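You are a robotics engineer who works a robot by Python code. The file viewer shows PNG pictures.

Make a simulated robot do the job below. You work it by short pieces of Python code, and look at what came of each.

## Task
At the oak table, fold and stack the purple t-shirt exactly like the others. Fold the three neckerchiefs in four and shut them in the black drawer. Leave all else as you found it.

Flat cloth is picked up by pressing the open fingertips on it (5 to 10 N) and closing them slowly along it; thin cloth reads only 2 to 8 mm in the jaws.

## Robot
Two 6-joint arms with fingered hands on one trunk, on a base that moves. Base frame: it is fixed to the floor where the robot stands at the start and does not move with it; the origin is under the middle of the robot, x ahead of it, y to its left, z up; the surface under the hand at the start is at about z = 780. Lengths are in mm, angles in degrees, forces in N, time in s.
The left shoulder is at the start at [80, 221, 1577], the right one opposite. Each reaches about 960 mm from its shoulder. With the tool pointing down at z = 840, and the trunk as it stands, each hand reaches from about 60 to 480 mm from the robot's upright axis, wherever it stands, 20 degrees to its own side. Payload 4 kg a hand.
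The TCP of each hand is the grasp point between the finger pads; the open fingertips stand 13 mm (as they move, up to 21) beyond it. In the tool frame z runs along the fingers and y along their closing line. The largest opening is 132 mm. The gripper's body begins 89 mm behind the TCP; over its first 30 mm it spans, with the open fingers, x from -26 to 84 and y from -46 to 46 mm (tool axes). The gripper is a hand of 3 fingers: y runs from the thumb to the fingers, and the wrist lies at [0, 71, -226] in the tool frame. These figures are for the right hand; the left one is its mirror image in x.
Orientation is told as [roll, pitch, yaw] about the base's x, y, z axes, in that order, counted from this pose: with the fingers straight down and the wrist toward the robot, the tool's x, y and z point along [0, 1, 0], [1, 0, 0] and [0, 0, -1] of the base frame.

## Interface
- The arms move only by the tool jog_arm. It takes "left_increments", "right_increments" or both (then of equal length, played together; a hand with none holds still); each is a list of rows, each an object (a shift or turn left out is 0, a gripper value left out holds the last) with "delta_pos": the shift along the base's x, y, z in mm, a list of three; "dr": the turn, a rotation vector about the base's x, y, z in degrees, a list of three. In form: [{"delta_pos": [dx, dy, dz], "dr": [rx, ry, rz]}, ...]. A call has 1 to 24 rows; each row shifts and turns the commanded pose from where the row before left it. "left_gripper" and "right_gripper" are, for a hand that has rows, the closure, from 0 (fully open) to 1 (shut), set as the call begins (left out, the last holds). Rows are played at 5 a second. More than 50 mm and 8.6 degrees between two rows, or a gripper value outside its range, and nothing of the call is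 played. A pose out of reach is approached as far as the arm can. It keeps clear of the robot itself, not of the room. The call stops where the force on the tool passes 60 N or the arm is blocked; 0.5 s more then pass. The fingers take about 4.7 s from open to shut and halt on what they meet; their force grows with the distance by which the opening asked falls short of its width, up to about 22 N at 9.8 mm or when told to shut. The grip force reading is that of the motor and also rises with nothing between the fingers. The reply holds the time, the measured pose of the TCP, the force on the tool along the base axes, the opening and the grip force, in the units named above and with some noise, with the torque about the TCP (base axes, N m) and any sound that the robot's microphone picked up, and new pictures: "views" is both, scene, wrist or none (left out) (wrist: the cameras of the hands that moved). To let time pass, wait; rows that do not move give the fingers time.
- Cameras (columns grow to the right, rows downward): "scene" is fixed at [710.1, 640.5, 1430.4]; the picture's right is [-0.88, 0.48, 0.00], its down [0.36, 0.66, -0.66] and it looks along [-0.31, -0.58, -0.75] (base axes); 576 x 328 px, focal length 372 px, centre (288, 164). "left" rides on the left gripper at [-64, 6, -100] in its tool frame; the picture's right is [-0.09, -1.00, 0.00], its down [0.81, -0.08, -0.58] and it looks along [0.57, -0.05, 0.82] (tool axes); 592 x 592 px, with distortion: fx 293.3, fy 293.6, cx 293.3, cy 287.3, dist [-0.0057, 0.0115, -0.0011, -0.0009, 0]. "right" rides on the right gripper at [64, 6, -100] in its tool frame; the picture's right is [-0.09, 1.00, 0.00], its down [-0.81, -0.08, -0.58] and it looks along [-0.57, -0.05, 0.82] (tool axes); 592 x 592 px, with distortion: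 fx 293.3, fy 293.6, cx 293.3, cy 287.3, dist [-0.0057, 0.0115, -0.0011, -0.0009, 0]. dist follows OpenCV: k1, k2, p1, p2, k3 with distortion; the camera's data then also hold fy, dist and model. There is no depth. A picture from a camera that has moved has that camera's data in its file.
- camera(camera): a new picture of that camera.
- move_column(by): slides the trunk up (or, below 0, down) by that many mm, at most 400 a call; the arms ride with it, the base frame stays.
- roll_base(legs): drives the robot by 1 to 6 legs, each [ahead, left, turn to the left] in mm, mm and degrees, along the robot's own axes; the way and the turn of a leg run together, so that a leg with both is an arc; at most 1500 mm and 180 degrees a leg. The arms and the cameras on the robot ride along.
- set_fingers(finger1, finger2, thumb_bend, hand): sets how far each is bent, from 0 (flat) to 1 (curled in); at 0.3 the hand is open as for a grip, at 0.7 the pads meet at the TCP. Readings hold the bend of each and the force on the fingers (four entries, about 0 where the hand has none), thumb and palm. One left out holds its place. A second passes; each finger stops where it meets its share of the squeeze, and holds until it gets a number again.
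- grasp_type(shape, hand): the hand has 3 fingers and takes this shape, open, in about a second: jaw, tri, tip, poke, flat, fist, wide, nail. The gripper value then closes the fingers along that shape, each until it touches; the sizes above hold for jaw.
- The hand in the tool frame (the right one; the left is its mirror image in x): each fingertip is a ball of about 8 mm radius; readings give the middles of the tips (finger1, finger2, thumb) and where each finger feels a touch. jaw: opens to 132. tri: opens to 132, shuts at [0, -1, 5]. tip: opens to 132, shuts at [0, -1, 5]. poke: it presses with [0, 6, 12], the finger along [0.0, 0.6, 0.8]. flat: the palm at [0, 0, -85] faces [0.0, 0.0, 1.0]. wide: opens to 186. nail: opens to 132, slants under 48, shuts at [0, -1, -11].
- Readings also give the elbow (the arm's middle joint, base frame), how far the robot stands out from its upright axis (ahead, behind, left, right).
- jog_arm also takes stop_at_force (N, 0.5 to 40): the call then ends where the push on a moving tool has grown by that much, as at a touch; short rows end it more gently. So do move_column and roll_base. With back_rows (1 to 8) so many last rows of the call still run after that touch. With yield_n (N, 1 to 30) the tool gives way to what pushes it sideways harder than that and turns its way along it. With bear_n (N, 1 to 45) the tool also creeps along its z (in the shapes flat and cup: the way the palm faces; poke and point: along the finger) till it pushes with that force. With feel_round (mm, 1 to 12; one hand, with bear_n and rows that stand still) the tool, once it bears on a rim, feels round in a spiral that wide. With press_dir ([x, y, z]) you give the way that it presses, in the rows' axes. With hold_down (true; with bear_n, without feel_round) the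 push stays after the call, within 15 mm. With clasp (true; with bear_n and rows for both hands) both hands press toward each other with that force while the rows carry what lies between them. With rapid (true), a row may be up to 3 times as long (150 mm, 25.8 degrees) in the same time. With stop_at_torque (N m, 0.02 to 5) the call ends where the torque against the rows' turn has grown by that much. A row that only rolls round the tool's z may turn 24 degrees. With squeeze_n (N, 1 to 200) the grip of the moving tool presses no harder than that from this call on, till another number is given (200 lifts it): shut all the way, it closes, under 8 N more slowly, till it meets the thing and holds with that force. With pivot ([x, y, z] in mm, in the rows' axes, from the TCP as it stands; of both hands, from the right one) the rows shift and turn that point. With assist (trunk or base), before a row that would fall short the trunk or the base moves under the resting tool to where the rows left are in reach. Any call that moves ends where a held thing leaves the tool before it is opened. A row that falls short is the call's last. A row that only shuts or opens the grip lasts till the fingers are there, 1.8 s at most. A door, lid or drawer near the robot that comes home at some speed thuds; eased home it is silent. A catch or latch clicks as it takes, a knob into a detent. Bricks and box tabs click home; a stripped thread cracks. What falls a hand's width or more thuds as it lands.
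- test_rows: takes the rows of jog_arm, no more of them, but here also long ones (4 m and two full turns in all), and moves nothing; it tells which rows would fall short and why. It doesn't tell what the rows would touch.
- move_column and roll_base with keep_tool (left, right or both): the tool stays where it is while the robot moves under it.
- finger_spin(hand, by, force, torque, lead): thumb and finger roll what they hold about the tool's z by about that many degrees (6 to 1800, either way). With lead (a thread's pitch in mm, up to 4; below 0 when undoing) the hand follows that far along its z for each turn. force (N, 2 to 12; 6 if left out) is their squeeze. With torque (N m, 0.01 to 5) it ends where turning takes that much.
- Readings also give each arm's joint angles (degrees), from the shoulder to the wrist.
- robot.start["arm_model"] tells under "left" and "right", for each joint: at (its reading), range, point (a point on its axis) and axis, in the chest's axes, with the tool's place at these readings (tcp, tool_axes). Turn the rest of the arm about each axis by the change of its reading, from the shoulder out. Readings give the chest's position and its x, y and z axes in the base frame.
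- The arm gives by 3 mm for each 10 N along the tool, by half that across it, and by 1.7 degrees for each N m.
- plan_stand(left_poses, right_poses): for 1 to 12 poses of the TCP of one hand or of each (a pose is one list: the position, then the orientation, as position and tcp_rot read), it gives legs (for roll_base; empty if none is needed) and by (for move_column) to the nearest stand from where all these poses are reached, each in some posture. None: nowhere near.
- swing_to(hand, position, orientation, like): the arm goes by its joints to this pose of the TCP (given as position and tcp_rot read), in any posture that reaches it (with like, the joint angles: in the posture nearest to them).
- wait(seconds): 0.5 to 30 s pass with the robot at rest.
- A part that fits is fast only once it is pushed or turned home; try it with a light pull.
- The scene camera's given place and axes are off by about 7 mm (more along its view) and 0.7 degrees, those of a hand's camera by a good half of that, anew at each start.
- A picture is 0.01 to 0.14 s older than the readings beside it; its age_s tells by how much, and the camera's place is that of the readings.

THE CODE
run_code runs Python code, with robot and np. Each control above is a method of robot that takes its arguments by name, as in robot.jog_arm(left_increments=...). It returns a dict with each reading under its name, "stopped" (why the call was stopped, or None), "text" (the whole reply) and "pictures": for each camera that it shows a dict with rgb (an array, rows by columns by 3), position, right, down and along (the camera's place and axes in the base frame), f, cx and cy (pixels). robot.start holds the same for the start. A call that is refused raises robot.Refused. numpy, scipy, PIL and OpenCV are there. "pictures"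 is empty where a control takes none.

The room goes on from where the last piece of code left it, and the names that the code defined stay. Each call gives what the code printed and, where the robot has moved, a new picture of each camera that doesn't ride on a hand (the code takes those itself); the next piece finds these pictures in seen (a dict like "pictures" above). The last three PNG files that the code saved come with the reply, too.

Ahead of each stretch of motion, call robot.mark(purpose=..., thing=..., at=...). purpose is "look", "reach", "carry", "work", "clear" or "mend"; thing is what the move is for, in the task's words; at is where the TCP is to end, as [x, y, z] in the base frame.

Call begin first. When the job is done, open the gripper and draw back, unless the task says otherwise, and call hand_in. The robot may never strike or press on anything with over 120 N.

Request:
begin()

```text
The code runs in /workdir/runs/start0.
time: 0.0
left_position: [443.6, 344.6, 878.5]
left_tcp_rot: [-0.1, 0.1, 0.0]
left_ft_force: [0.0, 0.0, 0.0]
left_wrist_torque: [0.0, 0.0, 0.0]
left_gripper_width: 131.8
left_gripper_force: 0.0
left_shape: jaw
left_bend: [0.3, 0.3, 0.3]
left_finger forces: [0.0, 0.0, 0.0, 0.0, 0.0, 0.0]
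left_fingertips: [[-12.3, 74.3, 4.9], [12.7, 73.6, 5.0], [-0.3, -75.0, 4.1]]
left_joint angles: [15.9, 13.6, 0.0, 63.0, -11.2, -115.0, -17.2]
left_elbow: [200.0, 255.0, 1222.0]
right_position: [552.0, -74.7, 941.7]
right_tcp_rot: [-0.1, 0.1, 0.0]
right_ft_force: [0.0, 0.0, 0.0]
right_wrist_torque: [0.0, 0.0, 0.0]
right_gripper_width: 131.8
right_gripper_force: 0.0
right_shape: jaw
right_bend: [0.3, 0.3, 0.3]
right_finger forces: [0.1, 0.0, 0.1, 0.0, 0.0, 0.0]
right_fingertips: [[12.4, 74.2, 4.7], [-12.4, 73.5, 5.1], [0.6, -74.7, 3.6]]
right_joint angles: [-15.1, 32.7, 0.0, 44.4, 10.6, -115.7, 16.4]
right_elbow: [305.9, -160.0, 1282.0]
trunk travel left (down, up): [-830.0, 10.0]
robot x, y, heading: [-1.5, -1.5, 0.2]
stands out: [680.0, 290.0, 390.0, 310.0]
chest position: [4.4, 1.1, 1577.4]
chest axes: [[1.0, 0.0, -0.0028], [0.0, 1.0, -0.0007], [0.0028, 0.0007, 1.0]]
at 0 s; pictures: scene
```

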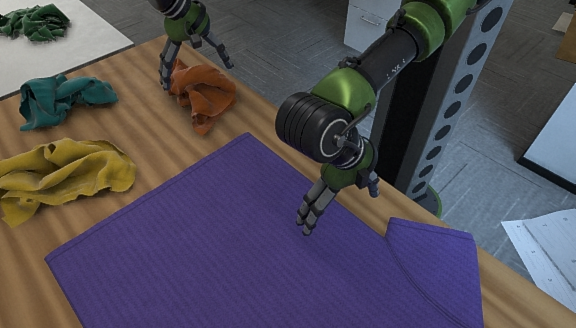

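```python
from PIL import Image
import cv2, json
print(robot.start.keys())
for k,v in robot.start.items():
    if k not in('pictures','text'): print(k, v)
def save(p,name,scale=2):
    im=Image.fromarray(p['rgb']); 
    if scale!=1: im=im.resize((int(im.width*scale),int(im.height*scale)),Image.LANCZOS)
    im.save(name)
P={}
for c in ['scene','left','right']:
    r=robot.camera(camera=c); p=r['pictures'][c]; P[c]=p
    print({k:v for k,v in p.items() if k!='rgb'})
    save(p,c+'.png', 2.5 if c=='scene' else 1.7)
```

```text
dict_keys(['stopped', 'text', 'time', 'left_position', 'left_tcp_rot', 'left_ft_force', 'left_wrist_torque', 'left_gripper_width', 'left_gripper_force', 'left_shape', 'left_bend', 'left_finger forces', 'left_fingertips', 'left_joint angles', 'left_elbow', 'right_position', 'right_tcp_rot', 'right_ft_force', 'right_wrist_torque', 'right_gripper_width', 'right_gripper_force', 'right_shape', 'right_bend', 'right_finger forces', 'right_fingertips', 'right_joint angles', 'right_elbow', 'trunk travel left (down, up)', 'robot x, y, heading', 'stands out', 'chest position', 'chest axes', 'pictures', 'arm_model'])
stopped None
time 0.0
left_position [443.6, 344.6, 878.5]
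left_tcp_rot [-0.1, 0.1, 0.0]
left_ft_force [0.0, 0.0, 0.0]
left_wrist_torque [0.0, 0.0, 0.0]
left_gripper_width 131.8
left_gripper_force 0.0
left_shape jaw
left_bend [0.3, 0.3, 0.3]
left_finger forces [0.0, 0.0, 0.0, 0.0, 0.0, 0.0]
left_fingertips [[-12.3, 74.3, 4.9], [12.7, 73.6, 5.0], [-0.3, -75.0, 4.1]]
left_joint angles [15.9, 13.6, 0.0, 63.0, -11.2, -115.0, -17.2]
left_elbow [200.0, 255.0, 1222.0]
right_position [552.0, -74.7, 941.7]
right_tcp_rot [-0.1, 0.1, 0.0]
right_ft_force [0.0, 0.0, 0.0]
right_wrist_torque [0.0, 0.0, 0.0]
right_gripper_width 131.8
right_gripper_force 0.0
right_shape jaw
right_bend [0.3, 0.3, 0.3]
right_finger forces [0.1, 0.0, 0.1, 0.0, 0.0, 0.0]
right_fingertips [[12.4, 74.2, 4.7], [-12.4, 73.5, 5.1], [0.6, -74.7, 3.6]]
right_joint angles [-15.1, 32.7, 0.0, 44.4, 10.6, -115.7, 16.4]
right_elbow [305.9, -160.0, 1282.0]
trunk travel left (down, up) [-830.0, 10.0]
robot x, y, heading [-1.5, -1.5, 0.2]
stands out [680.0, 290.0, 390.0, 310.0]
chest position [4.4, 1.1, 1577.4]
chest axes [[1.0, 0.0, -0.0028], [0.0, 1.0, -0.0007], [0.0028, 0.0007, 1.0]]
arm_model {'left': {'at': [15.93, 13.61, 0.0, 62.97, -11.21, -115.04, -17.18], 'range': [[-107.0, 107.0], [-66.0, 124.0], [0.0, 0.0], [2.0, 147.0], [-164.0, 164.0], [-115.0, 115.0], [-172.0, 172.0]], 'point': [[75.3, 219.7, 104.1], [75.6, 219.7, 0.5], [101.4, 227.1, -108.8], [196.9, 254.3, -354.7], [291.0, 281.2, -416.7], [508.7, 343.3, -470.0], [463.9, 343.3, -523.7]], 'axis': [[-0.0028, -0.0007, 1.0], [0.2745, -0.9616, 0.0001], [0.0, 0.0, 0.0], [0.2745, -0.9616, 0.0001], [-0.936, -0.2671, 0.2291], [0.2264, -0.9555, -0.1891], [0.6403, -0.0003, 0.7681]], 'slides': [False, False, False, False, False, False, False], 'tcp': [438.7, 343.3, -695.8], 'tool_axes': [[0.0004, 1.0, 0.0], [1.0, -0.0004, 0.0032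], [0.0032, 0.0, -1.0]]}, 'right': {'at': [-15.1, 32.67, 0.0, 44.43, 10.64, -115.7, 16.38], 'range': [[-107.0, 107.0], [-66.0, 124.0], [0.0, 0.0], [2.0, 147.0], [-164.0, 164.0], [-115.0, 115.0], [-172.0, 172.0]], 'point': [[75.3, -222.0, 103.8], [75.6, -221.9, 0.2], [134.5, -206.0, -94.3], [302.7, -160.7, -294.3], [397.7, -135.0, -355.4], [616.7, -75.9, -406.7], [571.9, -76.0, -460.5]], 'axis': [[0.0028, 0.0007, -1.0], [0.2606, -0.9655, 0.0001], [0.0, 0.0, 0.0], [0.2606, -0.9655, 0.0001], [0.9417, 0.2541, -0.2204], [0.2168, -0.9595, -0.1801], [-0.6403, -0.0005, -0.7682]], 'slides': [False, False, False, False, False, False, False], 'tcp': [546.7, -76.0, -632.6], 'tool_axes': [[-0.0002, 1.0, -0.0005], [1.0, 0.0002, 0.0033], [0.0033, -0.0005, -1.0]]}}
{'position': array([ 710.1,  640.5, 1430.4]), 'right': array([-0.8783,  0.4781,  0.    ]), 'down': array([ 0.3598,  0.6611, -0.6584]), 'along': array([-0.3148, -0.5783, -0.7527]), 'f': 372.0, 'cx': 288.0, 'cy': 164.0, 'age_s': 0.031}
{'position': array([449.5, 280. , 978.1]), 'right': array([-0.9957, -0.0926,  0.0023]), 'down': array([-0.0744,  0.815 ,  0.5746]), 'along': array([-0.0551,  0.572 , -0.8185]), 'f': 293.3, 'cx': 293.3, 'cy': 287.3, 'fy': 293.6, 'dist': array([-0.0057,  0.0115, -0.0011, -0.0009,  0.    ]), 'model': 'radial', 'age_s': 0.02}
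{'position': array([ 558.3,  -11. , 1041.1]), 'right': array([ 0.9957, -0.0922, -0.0022]), 'down': array([-0.0741, -0.8139,  0.5763]), 'along': array([-0.055 , -0.5737, -0.8172]), 'f': 293.3, 'cx': 293.3, 'cy': 287.3, 'fy': 293.6, 'dist': array([-0.0057,  0.0115, -0.0011, -0.0009,  0.    ]), 'model': 'radial', 'age_s': 0.037}
at 0 s; pictures: scene.png, left.png, right.png
```

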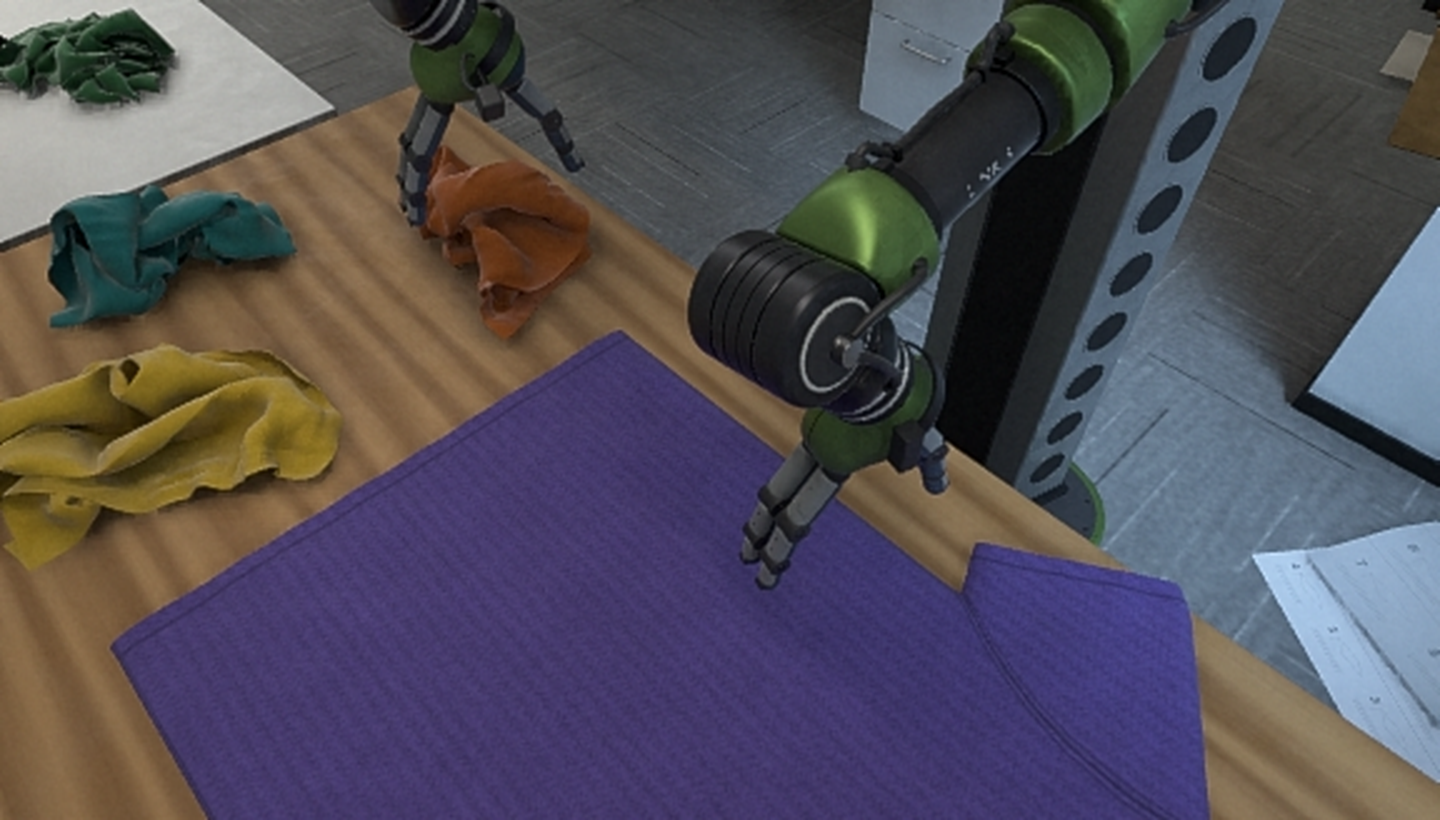

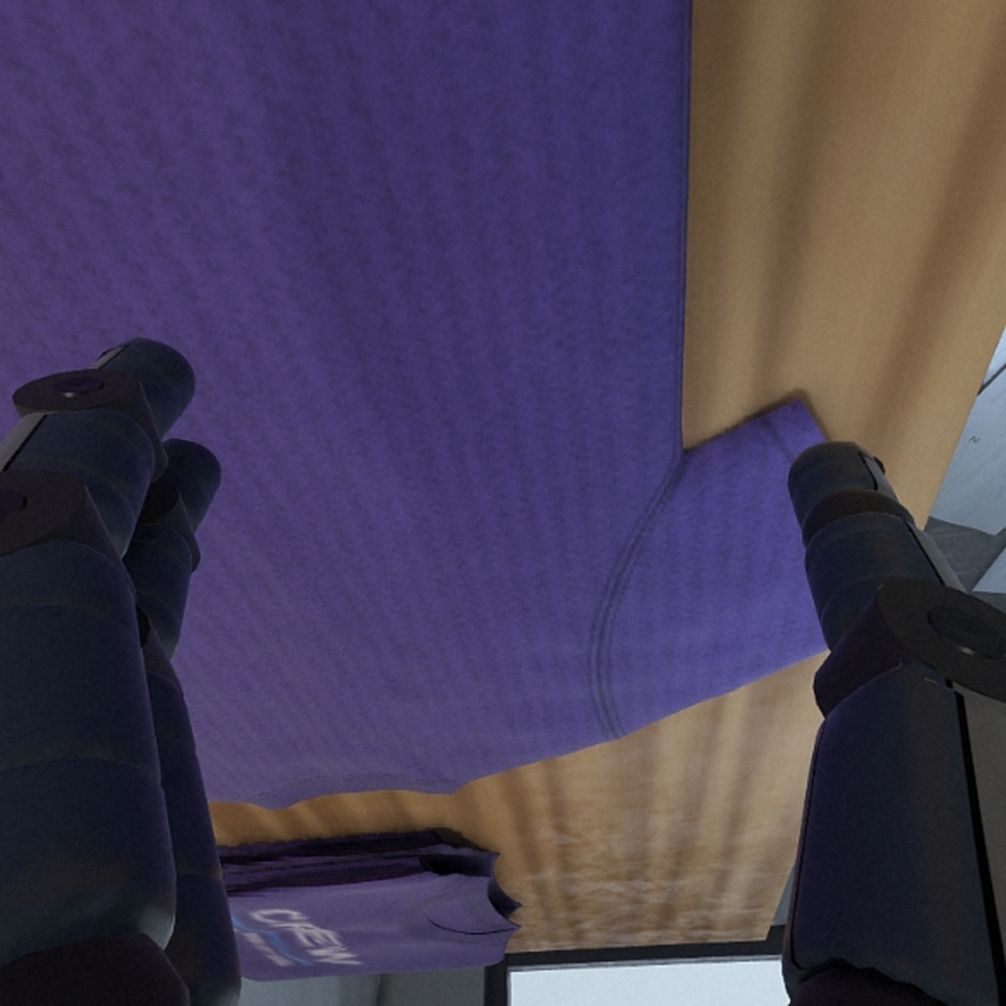

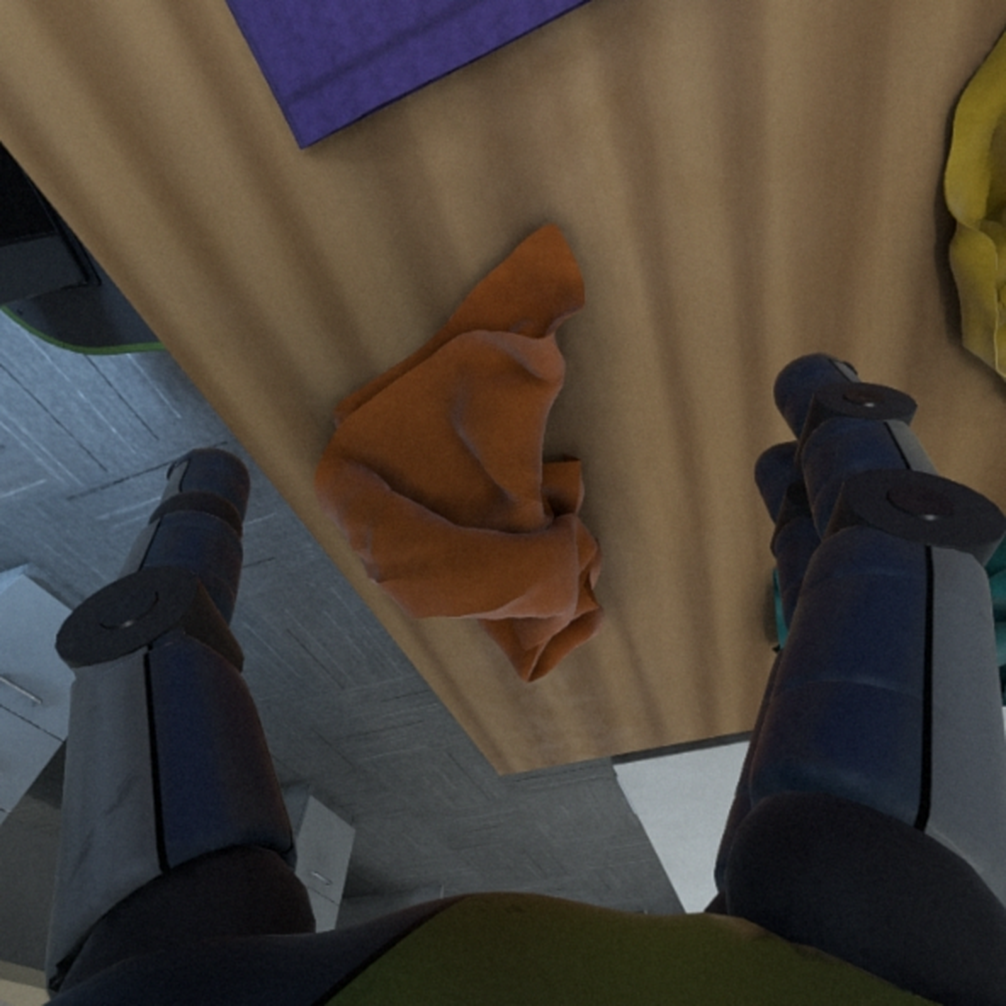

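```python
from PIL import ImageDraw
def proj(p,X):
    X=np.asarray(X,float); d=X-p['position']
    x=d@p['right']; y=d@p['down']; z=d@p['along']
    z=np.where(z>1e-6,z,np.nan)
    a=x/z;b=y/z
    if 'dist' in p:
        k1,k2,p1,p2,k3=p['dist']; r2=a*a+b*b
        s=1+k1*r2+k2*r2*r2+k3*r2**3
        a,b=a*s+2*p1*a*b+p2*(r2+2*a*a), b*s+p1*(r2+2*b*b)+2*p2*a*b
    return np.stack([p['cx']+p['f']*a,p['cy']+p.get('fy',p['f'])*b],-1)
def ray(p,u,v):
    a=(u-p['cx'])/p['f']; b=(v-p['cy'])/p.get('fy',p['f'])
    if 'dist' in p:
        q=cv2.undistortPoints(np.array([[[a,b]]],float),np.eye(3),np.array(p['dist'],float))[0,0]; a,b=q
    d=p['along']+a*p['right']+b*p['down']
    return d/np.linalg.norm(d)
def px(p,u,v,z=780,s=1):
    d=ray(p,(u+0.5)/s-0.5,(v+0.5)/s-0.5); t=(z-p['position'][2])/d[2]
    return p['position']+t*d
def ortho(p,x0,x1,y0,y1,z=780,res=1.0,name=None,grid=100,pts=None):
    # picture up = +x, picture left = +y
    xs=np.arange(x1,x0,-res); ys=np.arange(y1,y0,-res)
    X,Y=np.meshgrid(xs,ys,indexing='ij')
    uv=proj(p,np.stack([X,Y,np.full_like(X,z)],-1))
    uv=np.nan_to_num(uv,nan=-10).clip(-10,5000).astype(np.float32)
    im=cv2.remap(p['rgb'],uv[...,0],uv[...,1],cv2.INTER_CUBIC)
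    if name:
        I=Image.fromarray(im); D=ImageDraw.Draw(I,'RGBA')
        if grid:
            for x in range(int(np.ceil(x0/grid))*grid,int(x1)+1,grid):
                r=(x1-x)/res; D.line([(0,r),(I.width,r)],fill=(255,255,255,70)); D.text((2,r-11),f'x{x}',fill=(255,255,0,255))
            for y in range(int(np.ceil(y0/grid))*grid,int(y1)+1,grid):
                c=(y1-y)/res; D.line([(c,0),(c,I.height)],fill=(255,255,255,70)); D.text((c+2,2),f'y{y}',fill=(255,255,0,255))
        if pts is not None:
            for q in pts:
                c=(y1-q[1])/res; r=(x1-q[0])/res; D.ellipse([c-3,r-3,c+3,r+3],outline=(255,0,0,255))
        I.save(name)
    return im
ortho(P['scene'],0,1300,-900,900,res=1.4,name='a.png')
ortho(P['left'],0,1300,-100,1500,res=1.4,name='b.png')
ortho(P['right'],0,1300,-900,400,res=1.4,name='c.png')
```

```text
at 0 s; pictures: a.png, b.png, c.png
```

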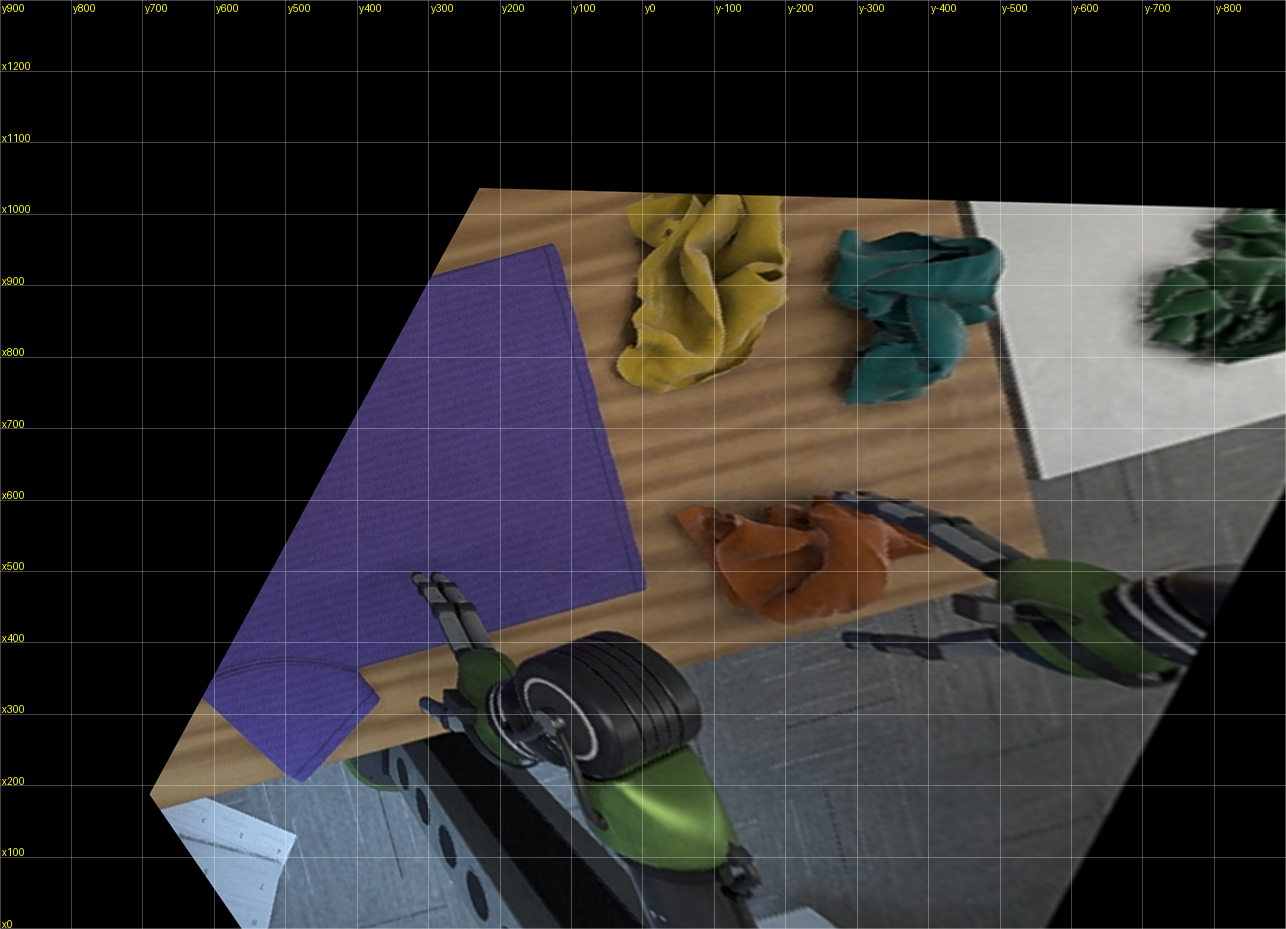

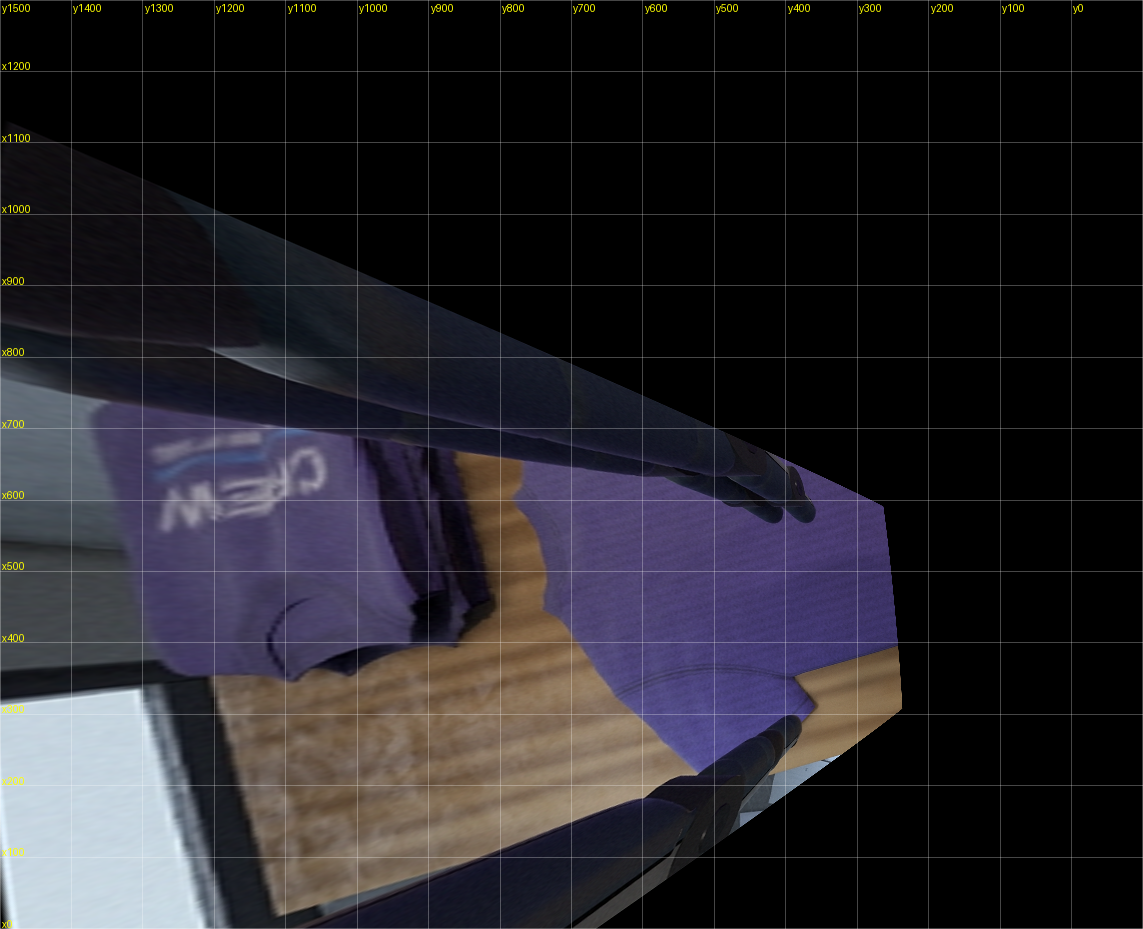

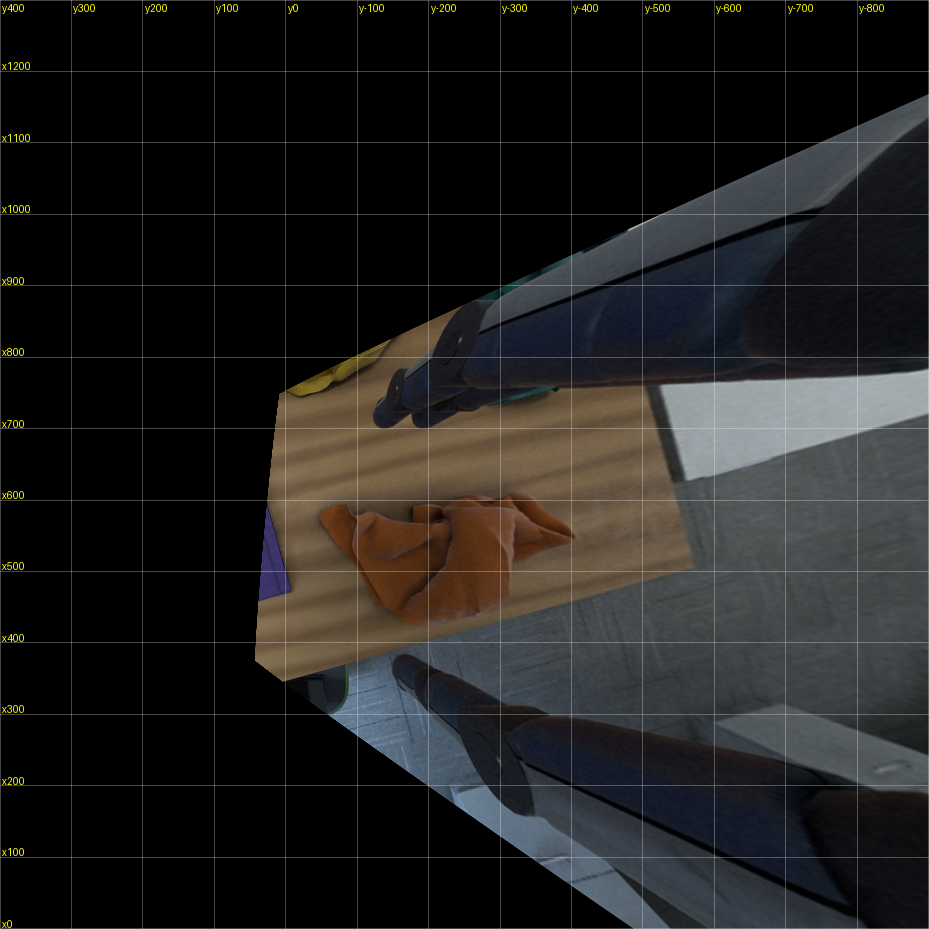

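```python
from scipy.spatial.transform import Rotation as Rot
from scipy.optimize import least_squares
AM=robot.start['arm_model']
R0=np.array([[0,1,0],[1,0,0],[0,0,-1]],float).T  # columns = tool axes in base
def rpy2R(rpy): return Rot.from_euler('xyz',rpy,degrees=True).as_matrix()@R0
def R2rpy(R): return Rot.from_matrix(R@R0.T).as_euler('xyz',degrees=True)
def rodr(a,t):
    K=np.array([[0,-a[2],a[1]],[a[2],0,-a[0]],[-a[1],a[0],0]]); return np.eye(3)+np.sin(t)*K+(1-np.cos(t))*K@K
JI=[0,1,3,4,5,6]
def fk(h,q,links=False):
    m=AM[h]; R=np.eye(3); t=np.zeros(3); L=[]
    for i,j in enumerate(JI):
        a=np.array(m['axis'][j]); a=a/np.linalg.norm(a); p=np.array(m['point'][j])
        L.append(R@p+t)
        Rj=rodr(a,np.radians(q[i]-m['at'][j])); tj=p-Rj@p
        t=R@tj+t; R=R@Rj
    T=R@np.array(m['tcp'])+t; A=R@np.array(m['tool_axes']).T
    return (T,A,L) if links else (T,A)
def ik(h,pos,R,q0=None):
    m=AM[h]; lo=np.array([m['range'][j][0] for j in JI]); hi=np.array([m['range'][j][1] for j in JI])
    if q0 is None: q0=np.array([m['at'][j] for j in JI])
    q0=np.clip(q0,lo+1,hi-1)
    def f(q):
        T,A=fk(h,q); return np.r_[T-pos,Rot.from_matrix(A@R.T).as_rotvec()*300]
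    s=least_squares(f,q0,bounds=(lo,hi),max_nfev=40)
    return s.x,np.linalg.norm(s.fun)
import time
t=time.time()
for cz in [1577,1450,1350,1250,1150]:
    print('chest',cz)
    for yaw in [0,45,90,-45,-90]:
        out=[]
        for x in range(250,1001,50):
            q,e=ik('left',np.array([x,200,790-cz]),rpy2R([0,0,yaw]))
            out.append('#' if e<2 else '.')
        print(yaw,''.join(out))
print(time.time()-t)
```

```text
chest 1577
0 #####...........
45 #####...........
90 ######..........
-45 #####...........
-90 ######..........
chest 1450
0 ......#.........
45 #...####........
90 #########.......
-45 .....##.........
-90 ########........
chest 1350
0 ................
45 ........#.......
90 ##########......
-45 ........#.......
-90 ##########......
chest 1250
0 ................
45 .........#......
90 .....######.....
-45 .........#......
-90 .......####.....
chest 1150
0 ................
45 ................
90 .........##.....
-45 ................
-90 .........##.....
8.020199060440063
at 0 s; pictures: none, as the robot has not moved
```

```python
def unit(v): v=np.asarray(v,float); return v/np.linalg.norm(v)
def ang_about(a,p,q):
    p=p-a*(a@p); q=q-a*(a@q); return np.arctan2(a@np.cross(p,q),p@q)
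KM={}
for h in ('left','right'):
    m=AM[h]; A=[unit(m['axis'][j]) for j in JI]; Pn=[np.array(m['point'][j]) for j in JI]
    Rt=np.array(m['tool_axes']).T; U,_,V=np.linalg.svd(Rt); Rt=U@V
    KM[h]=dict(A=A,P=Pn,Rt=Rt,w=Rt.T@(Pn[4]-np.array(m['tcp'])),at=np.array([m['at'][j] for j in JI]),
        lo=np.array([m['range'][j][0] for j in JI]),hi=np.array([m['range'][j][1] for j in JI]))
def wrap(a): return (a+180)%360-180
def aik(h,pos,R):
    """all solutions (q, margin) in chest frame"""
    k=KM[h]; A=k['A']; Pn=k['P']; W=pos+R@k['w']; S=Pn[1]; E=Pn[2]; W0=Pn[4]
    l1=np.linalg.norm(E-S); l2=np.linalg.norm(W0-E); d=np.linalg.norm(W-S)
    if d>l1+l2-0.5: return []
    sols=[]
    for back in (0,1):
        t1=ang_about(A[0],W0-S,W-S)+back*np.pi
        R1=rodr(A[0],t1); Wl=R1.T@(W-S)
        c=np.clip((d*d-l1*l1-l2*l2)/(2*l1*l2),-1,1); b0=ang_about(A[2],E-S,W0-E)
        t3=np.arccos(c)-b0
        R3=rodr(A[2],t3); W3=E-S+R3@(W0-E)
        t2=ang_about(A[1],W3,Wl); R2=rodr(A[1],t2)
        M=(R1@R2@R3).T@R@k['Rt'].T
        a,b,cx=A[3],A[4],A[5]; tgt=M@cx
        # R(a,t4) R(b,t5) cx = tgt
        ab=a@b; al=(ab*(b@cx)-a@tgt)/(ab*ab-1); be=(ab*(a@tgt)-b@cx)/(ab*ab-1)
        g2=(1-al*al-be*be-2*al*be*ab)/np.linalg.norm(np.cross(a,b))**2
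        if g2<0: g2=0
        for sg in (1,-1):
            z=al*a+be*b+sg*np.sqrt(g2)*np.cross(a,b)
            t5=ang_about(b,cx,z); t4=ang_about(a,z,tgt)
            M6=(rodr(a,t4)@rodr(b,t5)).T@M; t6=ang_about(cx,b,M6@b)
            q=wrap(k['at']+np.degrees([t1,t2,t3,t4,t5,t6]))
            sols.append((q,min(np.min(q-k['lo']),np.min(k['hi']-q))))
    return sols
print(aik('left',np.array(AM['left']['tcp']),KM['left']['Rt'])[:2])
for cz in [1577,1480,1380,1280,1180]:
    print('chest',cz,' x=200..950 step 50; a=wrist neg, b=wrist pos')
    for yaw in range(-180,180,30):
        out=[]
        for x in range(200,951,50):
            s=[q for q,mg in aik('left',np.array([x,200,790-cz]),rpy2R([0,0,yaw])) if mg>1]
            n=any(q[4]<0 for q in s); p_=any(q[4]>0 for q in s)
            out.append('#' if n and p_ else 'a' if n else 'b' if p_ else '.')
        print('%5d'%yaw,''.join(out))
```

```text
[(array([  15.93      ,   13.61      ,   62.96999999,  -11.21      ,
       -115.04      ,  -17.18      ]), np.float64(-0.03999999663813014)), (array([ 15.93      ,  13.61      ,  62.96999999, 168.7906641 ,
       115.0453113 , 162.82227036]), np.float64(-4.790664099078754))]
chest 1577  x=200..950 step 50; a=wrist neg, b=wrist pos
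 -180 ##aaa...........
 -150 ########........
 -120 ########........
  -90 #######.........
  -60 ######..........
  -30 aaaaaa..........
    0 aaaaaa..........
   30 aa####..........
   60 ######..........
   90 #######.........
  120 ########........
  150 ########........
chest 1480  x=200..950 step 50; a=wrist neg, b=wrist pos
 -180 #aa.............
 -150 ##########......
 -120 ##########......
  -90 #########.......
  -60 ########........
  -30 ......aa........
    0 ......aa........
   30 #.....##........
   60 ########........
   90 #########.......
  120 ##########......
  150 ##########......
chest 1380  x=200..950 step 50; a=wrist neg, b=wrist pos
 -180 #aa.............
 -150 ############....
 -120 ###########.....
  -90 ##########......
  -60 ........##......
  -30 ................
    0 ................
   30 ................
   60 .......###......
   90 ##########......
  120 ###########.....
  150 ############....
chest 1280  x=200..950 step 50; a=wrist neg, b=wrist pos
 -180 .a..............
 -150 .############...
 -120 ############....
  -90 .......####.....
  -60 ..........#.....
  -30 ................
    0 ................
   30 ................
   60 ..........#.....
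   90 .....######.....
  120 .###########....
  150 .############...
chest 1180  x=200..950 step 50; a=wrist neg, b=wrist pos
 -180 ................
 -150 ....#########...
 -120 .....########...
  -90 ..........##....
  -60 ................
  -30 ................
    0 ................
   30 ................
   60 ................
   90 .........###....
  120 ...##########...
  150 ....#########...
at 0 s; pictures: none, as the robot has not moved
```

```python
ST=dict(robot.start)
def upd(r):
    for k,v in r.items():
        if k not in('pictures','text'): ST[k]=v
    return r
def cur(h): return np.array(ST[h+'_position'],float), rpy2R(ST[h+'_tcp_rot'])
def curq(h): return np.array(ST[h+'_joint angles'])[JI]
def chest(): return np.array(ST['chest position'],float), np.array(ST['chest axes'],float).T
def ikb(h,pos,R,qref=None,ch=None):
    c,C=ch if ch is not None else chest()
    s=aik(h,C.T@(np.asarray(pos,float)-c),C.T@R)
    if not s: return None,-99
    if qref is None: qref=curq(h)
    s=sorted(s,key=lambda t:np.abs(t[0]-qref).sum())
    return s[0]
def campose(h,pos,R):
    sg=1 if h=='right' else -1
    return dict(position=pos+R@np.array([64*sg,6,-100.]),right=R@unit([-0.09,sg*1.0,0]) if h=='right' else R@unit([-0.09,-1,0]),
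       down=R@unit([-0.81*sg,-0.08,-0.58]),along=R@unit([-0.57*sg,-0.05,0.82]),f=293.3,cx=293.3,cy=287.3)
def brief(r,hs=('left','right')):
    s=f"t={r.get('time')} stopped={r.get('stopped')} base={r.get('robot x, y, heading')} chest_z={r.get('chest position',[0,0,0])[2]}"
    for h in hs:
        s+=f"\n {h}: p={r[h+'_position']} rot={r[h+'_tcp_rot']} F={r[h+'_ft_force']} w={r[h+'_gripper_width']} gf={r[h+'_gripper_force']} q={r[h+'_joint angles']}"
    print(s)
def look(c,name=None,scale=1.7):
    p=robot.camera(camera=c)['pictures'][c]; P[c]=p
    if name: save(p,name,scale)
    return p
TH=16.0
Uv=np.array([np.cos(np.radians(TH)),np.sin(np.radians(TH)),0]); Vv=np.array([-Uv[1],Uv[0],0])
def T2B(u,v,z=780): return u*Uv+v*Vv+np.array([0,0,z])
def B2T(p): return np.array([p@Uv,p@Vv,p[2]])
for (u,v) in [(1050,495),(1100,520),(1075,462),(935,340),(990,470),(1020,480),(1280,0),(1185,30)]:
    print((u,v),[np.round(px(P['scene'],u,v,z,2.5)) for z in (100,200,300,600,900)])
for h,pos in (('left',[520,560,1200]),('right',[600,-100,1200])):
  for yaw in ([0,-30,-60,-90] if h=='left' else [0,30,60,90]):
    for pit in (-15,-30,-45):
        R=Rot.from_euler('y',pit,degrees=True).as_matrix()@rpy2R([0,0,yaw])
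        q,mg=ikb(h,pos,R); print(h,yaw,pit,np.round(q),round(mg),np.round(campose(h,np.array(pos),R)['along'],2))
```

```text
(1050, 495) [array([-261.,   69.,  100.]), array([-188.,  112.,  200.]), array([-115.,  155.,  300.]), array([104., 284., 600.]), array([323., 413., 900.])]
(1100, 520) [array([-301.,  151.,  100.]), array([-225.,  187.,  200.]), array([-149.,  224.,  300.]), array([ 79., 335., 600.]), array([307., 445., 900.])]
(1075, 462) [array([-351.,   34.,  100.]), array([-272.,   79.,  200.]), array([-192.,  125.,  300.]), array([ 48., 262., 600.]), array([287., 399., 900.])]
(935, 340) [array([-321., -341.,  100.]), array([-243., -267.,  200.]), array([-166., -194.,  300.]), array([ 67.,  28., 600.]), array([299., 249., 900.])]
(990, 470) [array([-204.,  -25.,  100.]), array([-136.,   25.,  200.]), array([-67.,  75., 300.]), array([139., 225., 600.]), array([346., 375., 900.])]
(1020, 480) [array([-237.,   18.,  100.]), array([-166.,   65.,  200.]), array([-94., 111., 300.]), array([119., 252., 600.]), array([333., 392., 900.])]
(1280, 0) [array([-2176., -1038.,   100.]), array([-1959.,  -912.,   200.]), array([-1742.,  -786.,   300.]), array([-1091.,  -407.,   600.]), array([-440.,  -29.,  900.])]
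(1185, 30) [array([-1770., -1040.,   100.]), array([-1583.,  -914.,   200.]), array([-1397.,  -787.,   300.]), array([-838., -408.,  600.]), array([-279.,  -29.,  900.])]
left 0 -15 [  37.   36.   85.  -23. -139.  -52.] -24 [ 0.16  0.57 -0.81]
left 0 -30 [  41.   29.   96.   -9. -132.  -47.] -17 [ 0.37  0.57 -0.74]
left 0 -45 [  46.   21.  104.    4. -122.  -43.] -7 [ 0.54  0.57 -0.62]
left -30 -15 [  35.   32.   92.  -34. -124.  -81.] -9 [ 0.45  0.52 -0.73]
left -30 -30 [  39.   24.  102.  -21. -118.  -75.] -3 [ 0.62  0.52 -0.59]
left -30 -45 [  43.   17.  109.   -8. -107.  -69.] 8 [ 0.75  0.52 -0.41]
left -60 -15 [  34.   26.   99.  -33. -108. -105.] 7 [ 0.66  0.33 -0.67]
left -60 -30 [ 38.  19. 108. -22. -99. -98.] 16 [ 0.82  0.33 -0.48]
left -60 -45 [ 42.  12. 114. -12. -87. -92.] 28 [ 0.91  0.33 -0.25]
left -90 -15 [  35.   21.  106.  -24.  -91. -128.] 24 [ 0.76  0.05 -0.64]
left -90 -30 [  39.   14.  113.  -15.  -80. -122.] 34 [ 0.9   0.05 -0.43]
left -90 -45 [  44.    6.  116.   -6.  -65. -117.] 31 [ 0.98  0.05 -0.18]
right 0 -15 [ -13.   33.   90.   10. -147.   20.] -32 [ 0.16 -0.57 -0.81]
right 0 -30 [ -14.   24.  103.    4. -137.   17.] -22 [ 0.37 -0.57 -0.74]
right 0 -45 [ -16.   15.  113.   -2. -124.   15.] -9 [ 0.54 -0.57 -0.62]
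right 30 -15 [ -17.   33.   90.  -22. -146.  -26.] -31 [ 0.45 -0.52 -0.73]
right 30 -30 [ -19.   24.  102.  -23. -136.  -22.] -21 [ 0.62 -0.52 -0.59]
right 30 -45 [ -21.   16.  112.  -25. -123.  -16.] -8 [ 0.75 -0.52 -0.41]
right 60 -15 [ -20.   30.   93.  -43. -134.  -63.] -19 [ 0.66 -0.33 -0.67]
right 60 -30 [ -23.   22.  104.  -43. -125.  -54.] -10 [ 0.82 -0.33 -0.48]
right 60 -45 [ -25.   13.  111.  -44. -113.  -43.] 2 [ 0.91 -0.33 -0.25]
right 90 -15 [ -23.   26.   99.  -49. -118.  -89.] -3 [ 0.76 -0.05 -0.64]
right 90 -30 [ -25.   17.  108.  -52. -109.  -79.] 6 [ 0.9  -0.05 -0.43]
right 90 -45 [-28.   9. 112. -56. -98. -65.] 17 [ 0.98 -0.05 -0.18]
at 0 s; pictures: none, as the robot has not moved
```

```python
from scipy.spatial.transform import Slerp
def Ry(a): return Rot.from_euler('y',a,degrees=True).as_matrix()
def Rz(a): return Rot.from_euler('z',a,degrees=True).as_matrix()
def Rx(a): return Rot.from_euler('x',a,degrees=True).as_matrix()
def rv(Ra,Rb): return np.degrees(Rot.from_matrix(Rb@Ra.T).as_rotvec())
def nsteps(a,b,dp=40,da=7.5): return max(1,int(np.ceil(max(np.linalg.norm(b[0]-a[0])/dp,np.linalg.norm(rv(a[1],b[1]))/da))))
def seg(a,b,n=None,dp=40,da=7.5):
    a=(np.array(a[0],float),a[1]); b=(np.array(b[0],float),b[1])
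    if n is None: n=nsteps(a,b,dp,da)
    w=rv(a[1],b[1])
    return [(a[0]+(b[0]-a[0])*i/n,Rot.from_rotvec(np.radians(w)*i/n).as_matrix()@a[1]) for i in range(1,n+1)]
def rows(start,poses):
    out=[];p,R=start
    for q,S in poses:
        out.append({'delta_pos':[float(x) for x in np.round(q-p,2)],'dr':[float(x) for x in np.round(rv(R,S),3)]}); p,R=q,S
    return out
def check(h,poses,ch=None,q=None,verbose=False):
    if q is None: q=curq(h)
    worst=99;jump=0
    for p,R in poses:
        q2,mg=ikb(h,p,R,q,ch)
        if q2 is None:
            if verbose: print('unreach',np.round(p))
            return -99,0,q
        jump=max(jump,np.abs(q2-q).max()); q=q2; worst=min(worst,mg)
        if verbose: print(np.round(p),np.round(q),round(mg))
    return round(worst,1),round(jump,1),np.round(q)
def both(L,Rr,dp=40,da=7.5):
    n=max(nsteps(cur('left'),(np.array(L[0],float),L[1]),dp,da),nsteps(cur('right'),(np.array(Rr[0],float),Rr[1]),dp,da))
    return seg(cur('left'),L,n),seg(cur('right'),Rr,n)
def jog(L=None,R=None,show=True,**kw):
    a={}
    if L is not None: a['left_increments']=rows(cur('left'),L)
    if R is not None: a['right_increments']=rows(cur('right'),R)
    r=upd(robot.jog_arm(**a,**kw))
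    if show: brief(r,[h for h,x in(('left',L),('right',R)) if x is not None])
    return r
def test(L=None,R=None):
    a={}
    if L is not None: a['left_increments']=rows(cur('left'),L)
    if R is not None: a['right_increments']=rows(cur('right'),R)
    print(robot.test_rows(**a)['text'])
L,Rr=both(([480,640,1180],Ry(-10)@rpy2R([0,0,-60])),([560,-260,1180],Ry(-18)@rpy2R([0,0,90])))
print(len(L),check('left',L),check('right',Rr)); test(L,Rr)
```

```text
13 (np.float64(-3.3), np.float64(8.2), array([  42.,   30.,   90.,  -33., -101., -111.])) (np.float64(-15.1), np.float64(10.5), array([  -4.,   12.,  115.,  -44., -107., -100.]))
left hand would fall short: row 1, 2, 3, 4, 5, 6, 7 (row 1: joint 5 at its end (1 is at the shoulder); short by 23.0 mm and 3.0 degrees; another posture of the arm reaches the last pose; with assist the robot looks for a place from which the rows are in reach)
right hand would fall short: row 1, 2, 3, 4, 5, 6, 7, 8, 9, 10, 11, 12, 13 (row 1: joint 5 at its end (1 is at the shoulder); short by 23.0 mm and 7.0 degrees; another posture of the arm reaches the last pose; with assist the robot looks for a place from which the rows are in reach)
left fingertips at the last pose, as now bent (base frame): [[506.0, 569.0, 1181.0], [527.0, 581.0, 1184.0], [443.0, 704.0, 1171.0]]
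right fingertips at the last pose, as now bent (base frame): [[549.0, -186.0, 1172.0], [571.0, -186.0, 1180.0], [560.0, -335.0, 1177.0]]
at 0 s; pictures: scene
```

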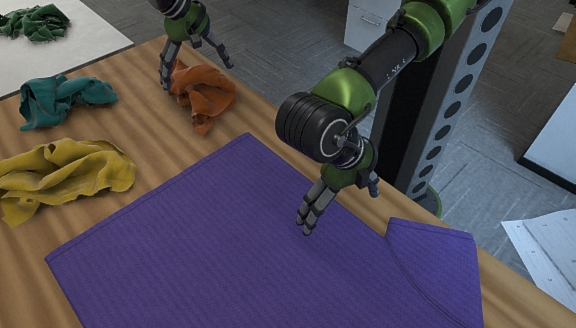

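```python
def fkb(h,q,ch=None):
    c,C=ch if ch is not None else chest(); T,A=fk(h,q); U,_,V=np.linalg.svd(C@A); return c+C@T,U@V
def jseg(h,a,b,n,qa=None,ch=None):
    qa,_=ikb(h,a[0],a[1],qa,ch); qb,mg=ikb(h,np.array(b[0],float),b[1],qa,ch)
    return [fkb(h,qa+(qb-qa)*i/n,ch) for i in range(1,n+1)]
def maxstep(start,poses):
    rr=rows(start,poses); return round(max(np.linalg.norm(r['delta_pos']) for r in rr),1),round(max(np.linalg.norm(r['dr']) for r in rr),1)
L=jseg('left',cur('left'),([480,640,1180],Ry(-10)@rpy2R([0,0,-60])),14)
Rr=jseg('right',cur('right'),([560,-300,1170],Ry(-20)@rpy2R([0,0,90])),14)
print(check('left',L),check('right',Rr),maxstep(cur('left'),L),maxstep(cur('right'),Rr)); test(L,Rr)
print([np.round(p[0]) for p in Rr])
```

```text
(np.float64(1.3), np.float64(6.7), array([  42.,   30.,   90.,  -33., -101., -111.])) (np.float64(1.2), np.float64(8.6), array([   1.,   10.,  115.,  -40., -101., -101.])) (np.float64(36.3), np.float64(5.4)) (np.float64(37.3), np.float64(8.4))
every row is in reach
left fingertips at the last pose, as now bent (base frame): [[506.0, 569.0, 1181.0], [527.0, 581.0, 1184.0], [443.0, 704.0, 1171.0]]
right fingertips at the last pose, as now bent (base frame): [[549.0, -227.0, 1162.0], [571.0, -227.0, 1170.0], [560.0, -376.0, 1167.0]]
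[array([573., -82., 949.]), array([592., -90., 960.]), array([ 607., -100.,  973.]), array([ 619., -111.,  987.]), array([ 627., -124., 1003.]), array([ 633., -138., 1020.]), array([ 634., -153., 1037.]), array([ 633., -170., 1055.]), array([ 629., -189., 1073.]), array([ 621., -209., 1092.]), array([ 610., -230., 1110.]), array([ 597., -253., 1130.]), array([ 580., -276., 1150.]), array([ 560., -300., 1170.])]
at 0 s; pictures: scene
```

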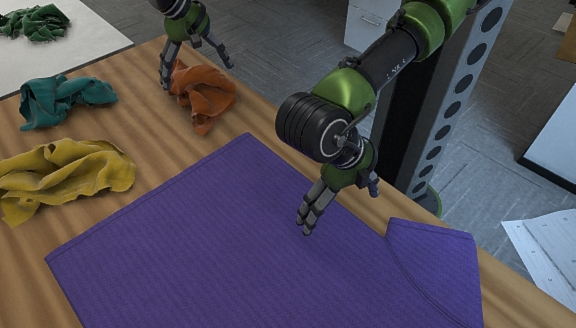

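```python
robot.mark(purpose='look',thing='stack of folded t-shirts and black drawer',at=[480,640,1180])
r=jog(L,Rr)
look('left','left.png'); look('right','right.png')
```

```text
t=4.2 stopped=None base=[-1.5, -1.5, 0.2] chest_z=1577.4
 left: p=[478.7, 639.5, 1180.9] rot=[8.6, -5.1, -60.5] F=[-0.7, 0.3, 0.0] w=131.8 gf=0.0 q=[42.4, 29.2, 0.0, 91.6, -32.9, -102.0, -111.8]
 right: p=[558.3, -300.9, 1170.8] rot=[-20.0, 0.0, 89.9] F=[-1.6, 1.1, -1.4] w=131.8 gf=0.0 q=[1.5, 9.5, 0.0, 116.5, -40.4, -101.3, -101.1]
at 4 s; pictures: scene, left.png, right.png
```

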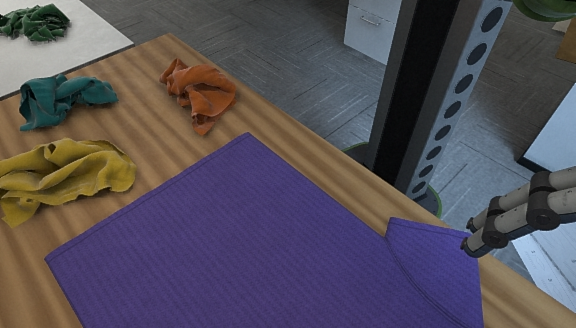

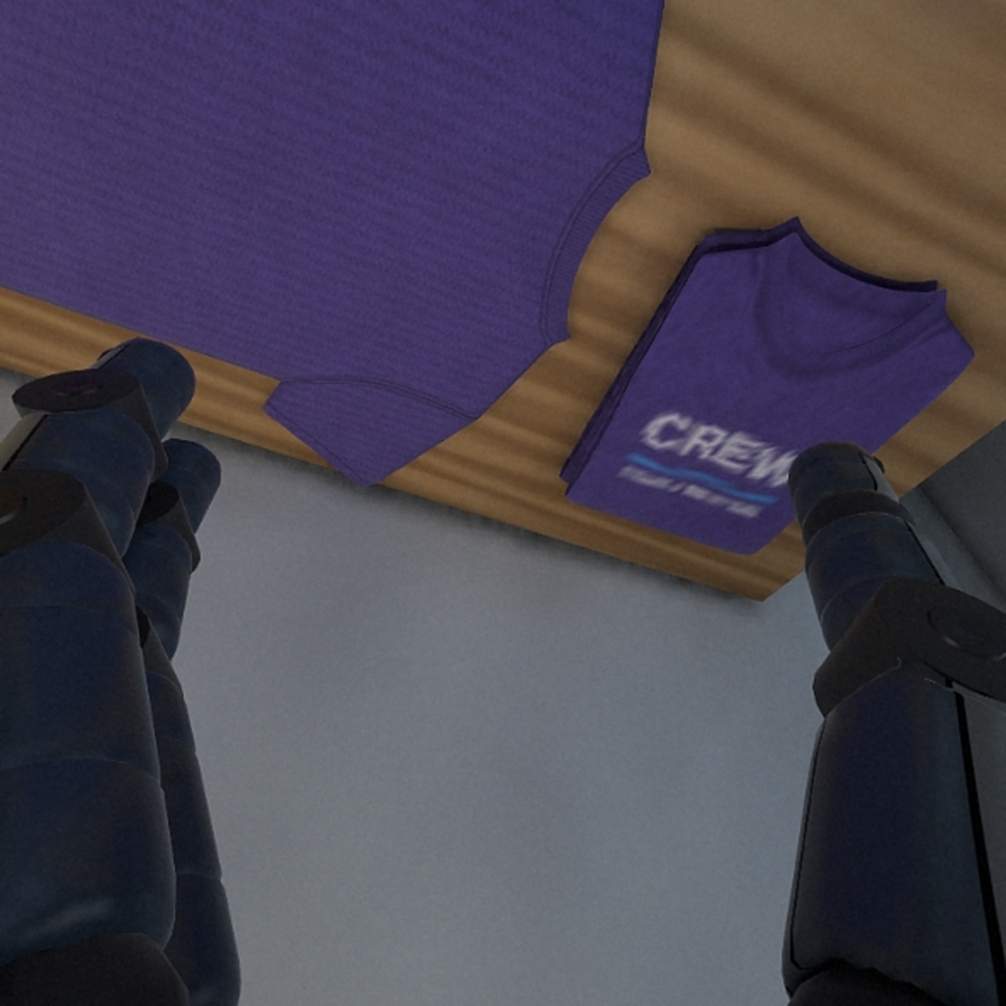

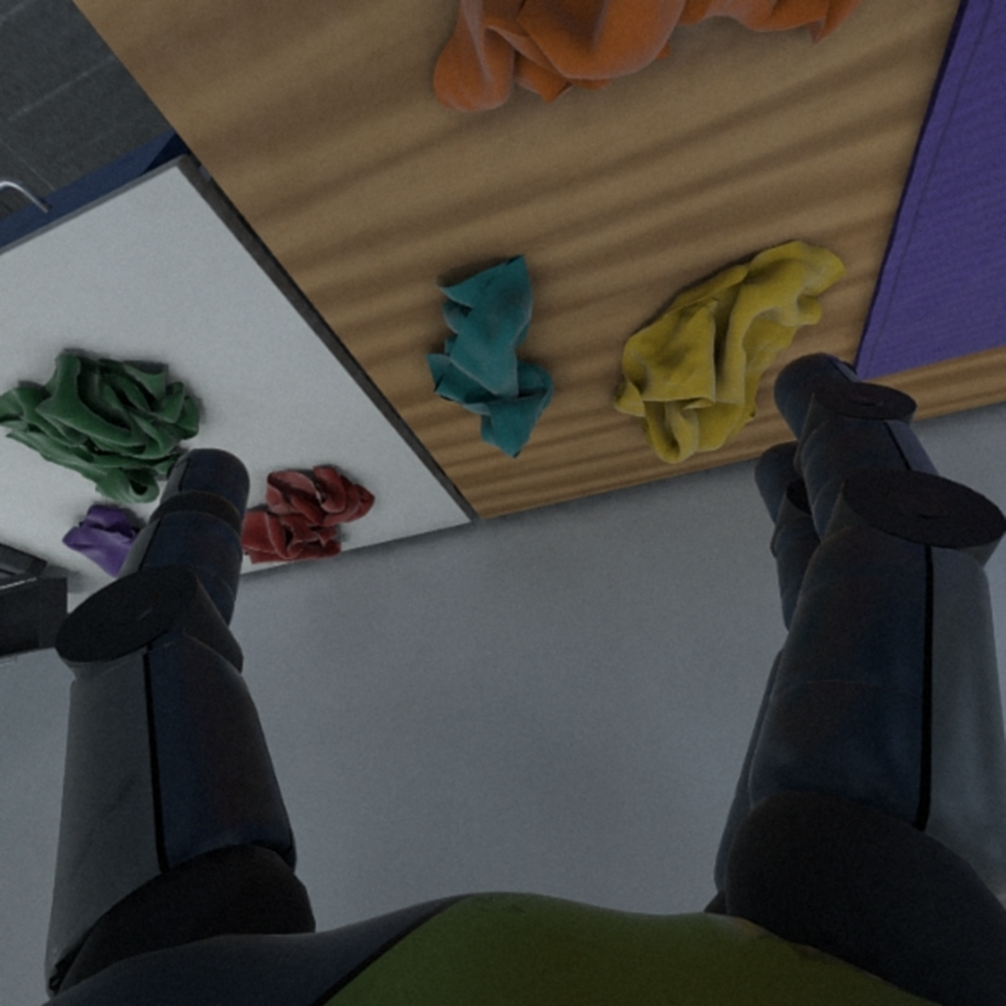

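```python
def orthoT(p,u0,u1,v0,v1,z=780,res=1.0,name=None,grid=100,pts=None,gain=1.0,lines=None):
    us=np.arange(u1,u0,-res); vs=np.arange(v1,v0,-res)
    U,V=np.meshgrid(us,vs,indexing='ij')
    X=U[...,None]*Uv+V[...,None]*Vv+np.array([0,0,z])
    uv=proj(p,X); uv=np.nan_to_num(uv,nan=-10).clip(-10,5000).astype(np.float32)
    im=cv2.remap(p['rgb'],uv[...,0],uv[...,1],cv2.INTER_CUBIC)
    if gain!=1: im=(255*(im/255.)**(1/gain)).astype(np.uint8)
    if name:
        I=Image.fromarray(im); D=ImageDraw.Draw(I,'RGBA')
        if grid:
            for x in range(int(np.ceil(u0/grid))*grid,int(u1)+1,grid):
                r=(u1-x)/res; D.line([(0,r),(I.width,r)],fill=(255,255,255,55)); D.text((2,r-11),f'u{x}',fill=(255,255,0,255))
            for y in range(int(np.ceil(v0/grid))*grid,int(v1)+1,grid):
                c=(v1-y)/res; D.line([(c,0),(c,I.height)],fill=(255,255,255,55)); D.text((c+2,2),f'v{y}',fill=(255,255,0,255))
        if pts is not None:
            for q in pts:
                c=(v1-q[1])/res; r=(u1-q[0])/res; D.ellipse([c-3,r-3,c+3,r+3],outline=(255,0,0,255))
        I.save(name)
    return im
look('scene'); HIST={'L1':P['left'],'R1':P['right'],'S1':P['scene']}
orthoT(P['left'],300,1200,100,1200,res=0.9,name='a.png',gain=1.4)
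orthoT(P['right'],300,1200,-1700,100,res=1.3,name='b.png',gain=1.4)
orthoT(P['scene'],250,1200,-900,700,res=1.2,name='c.png',gain=1.2)
```

```text
at 4 s; pictures: a.png, b.png, c.png
```

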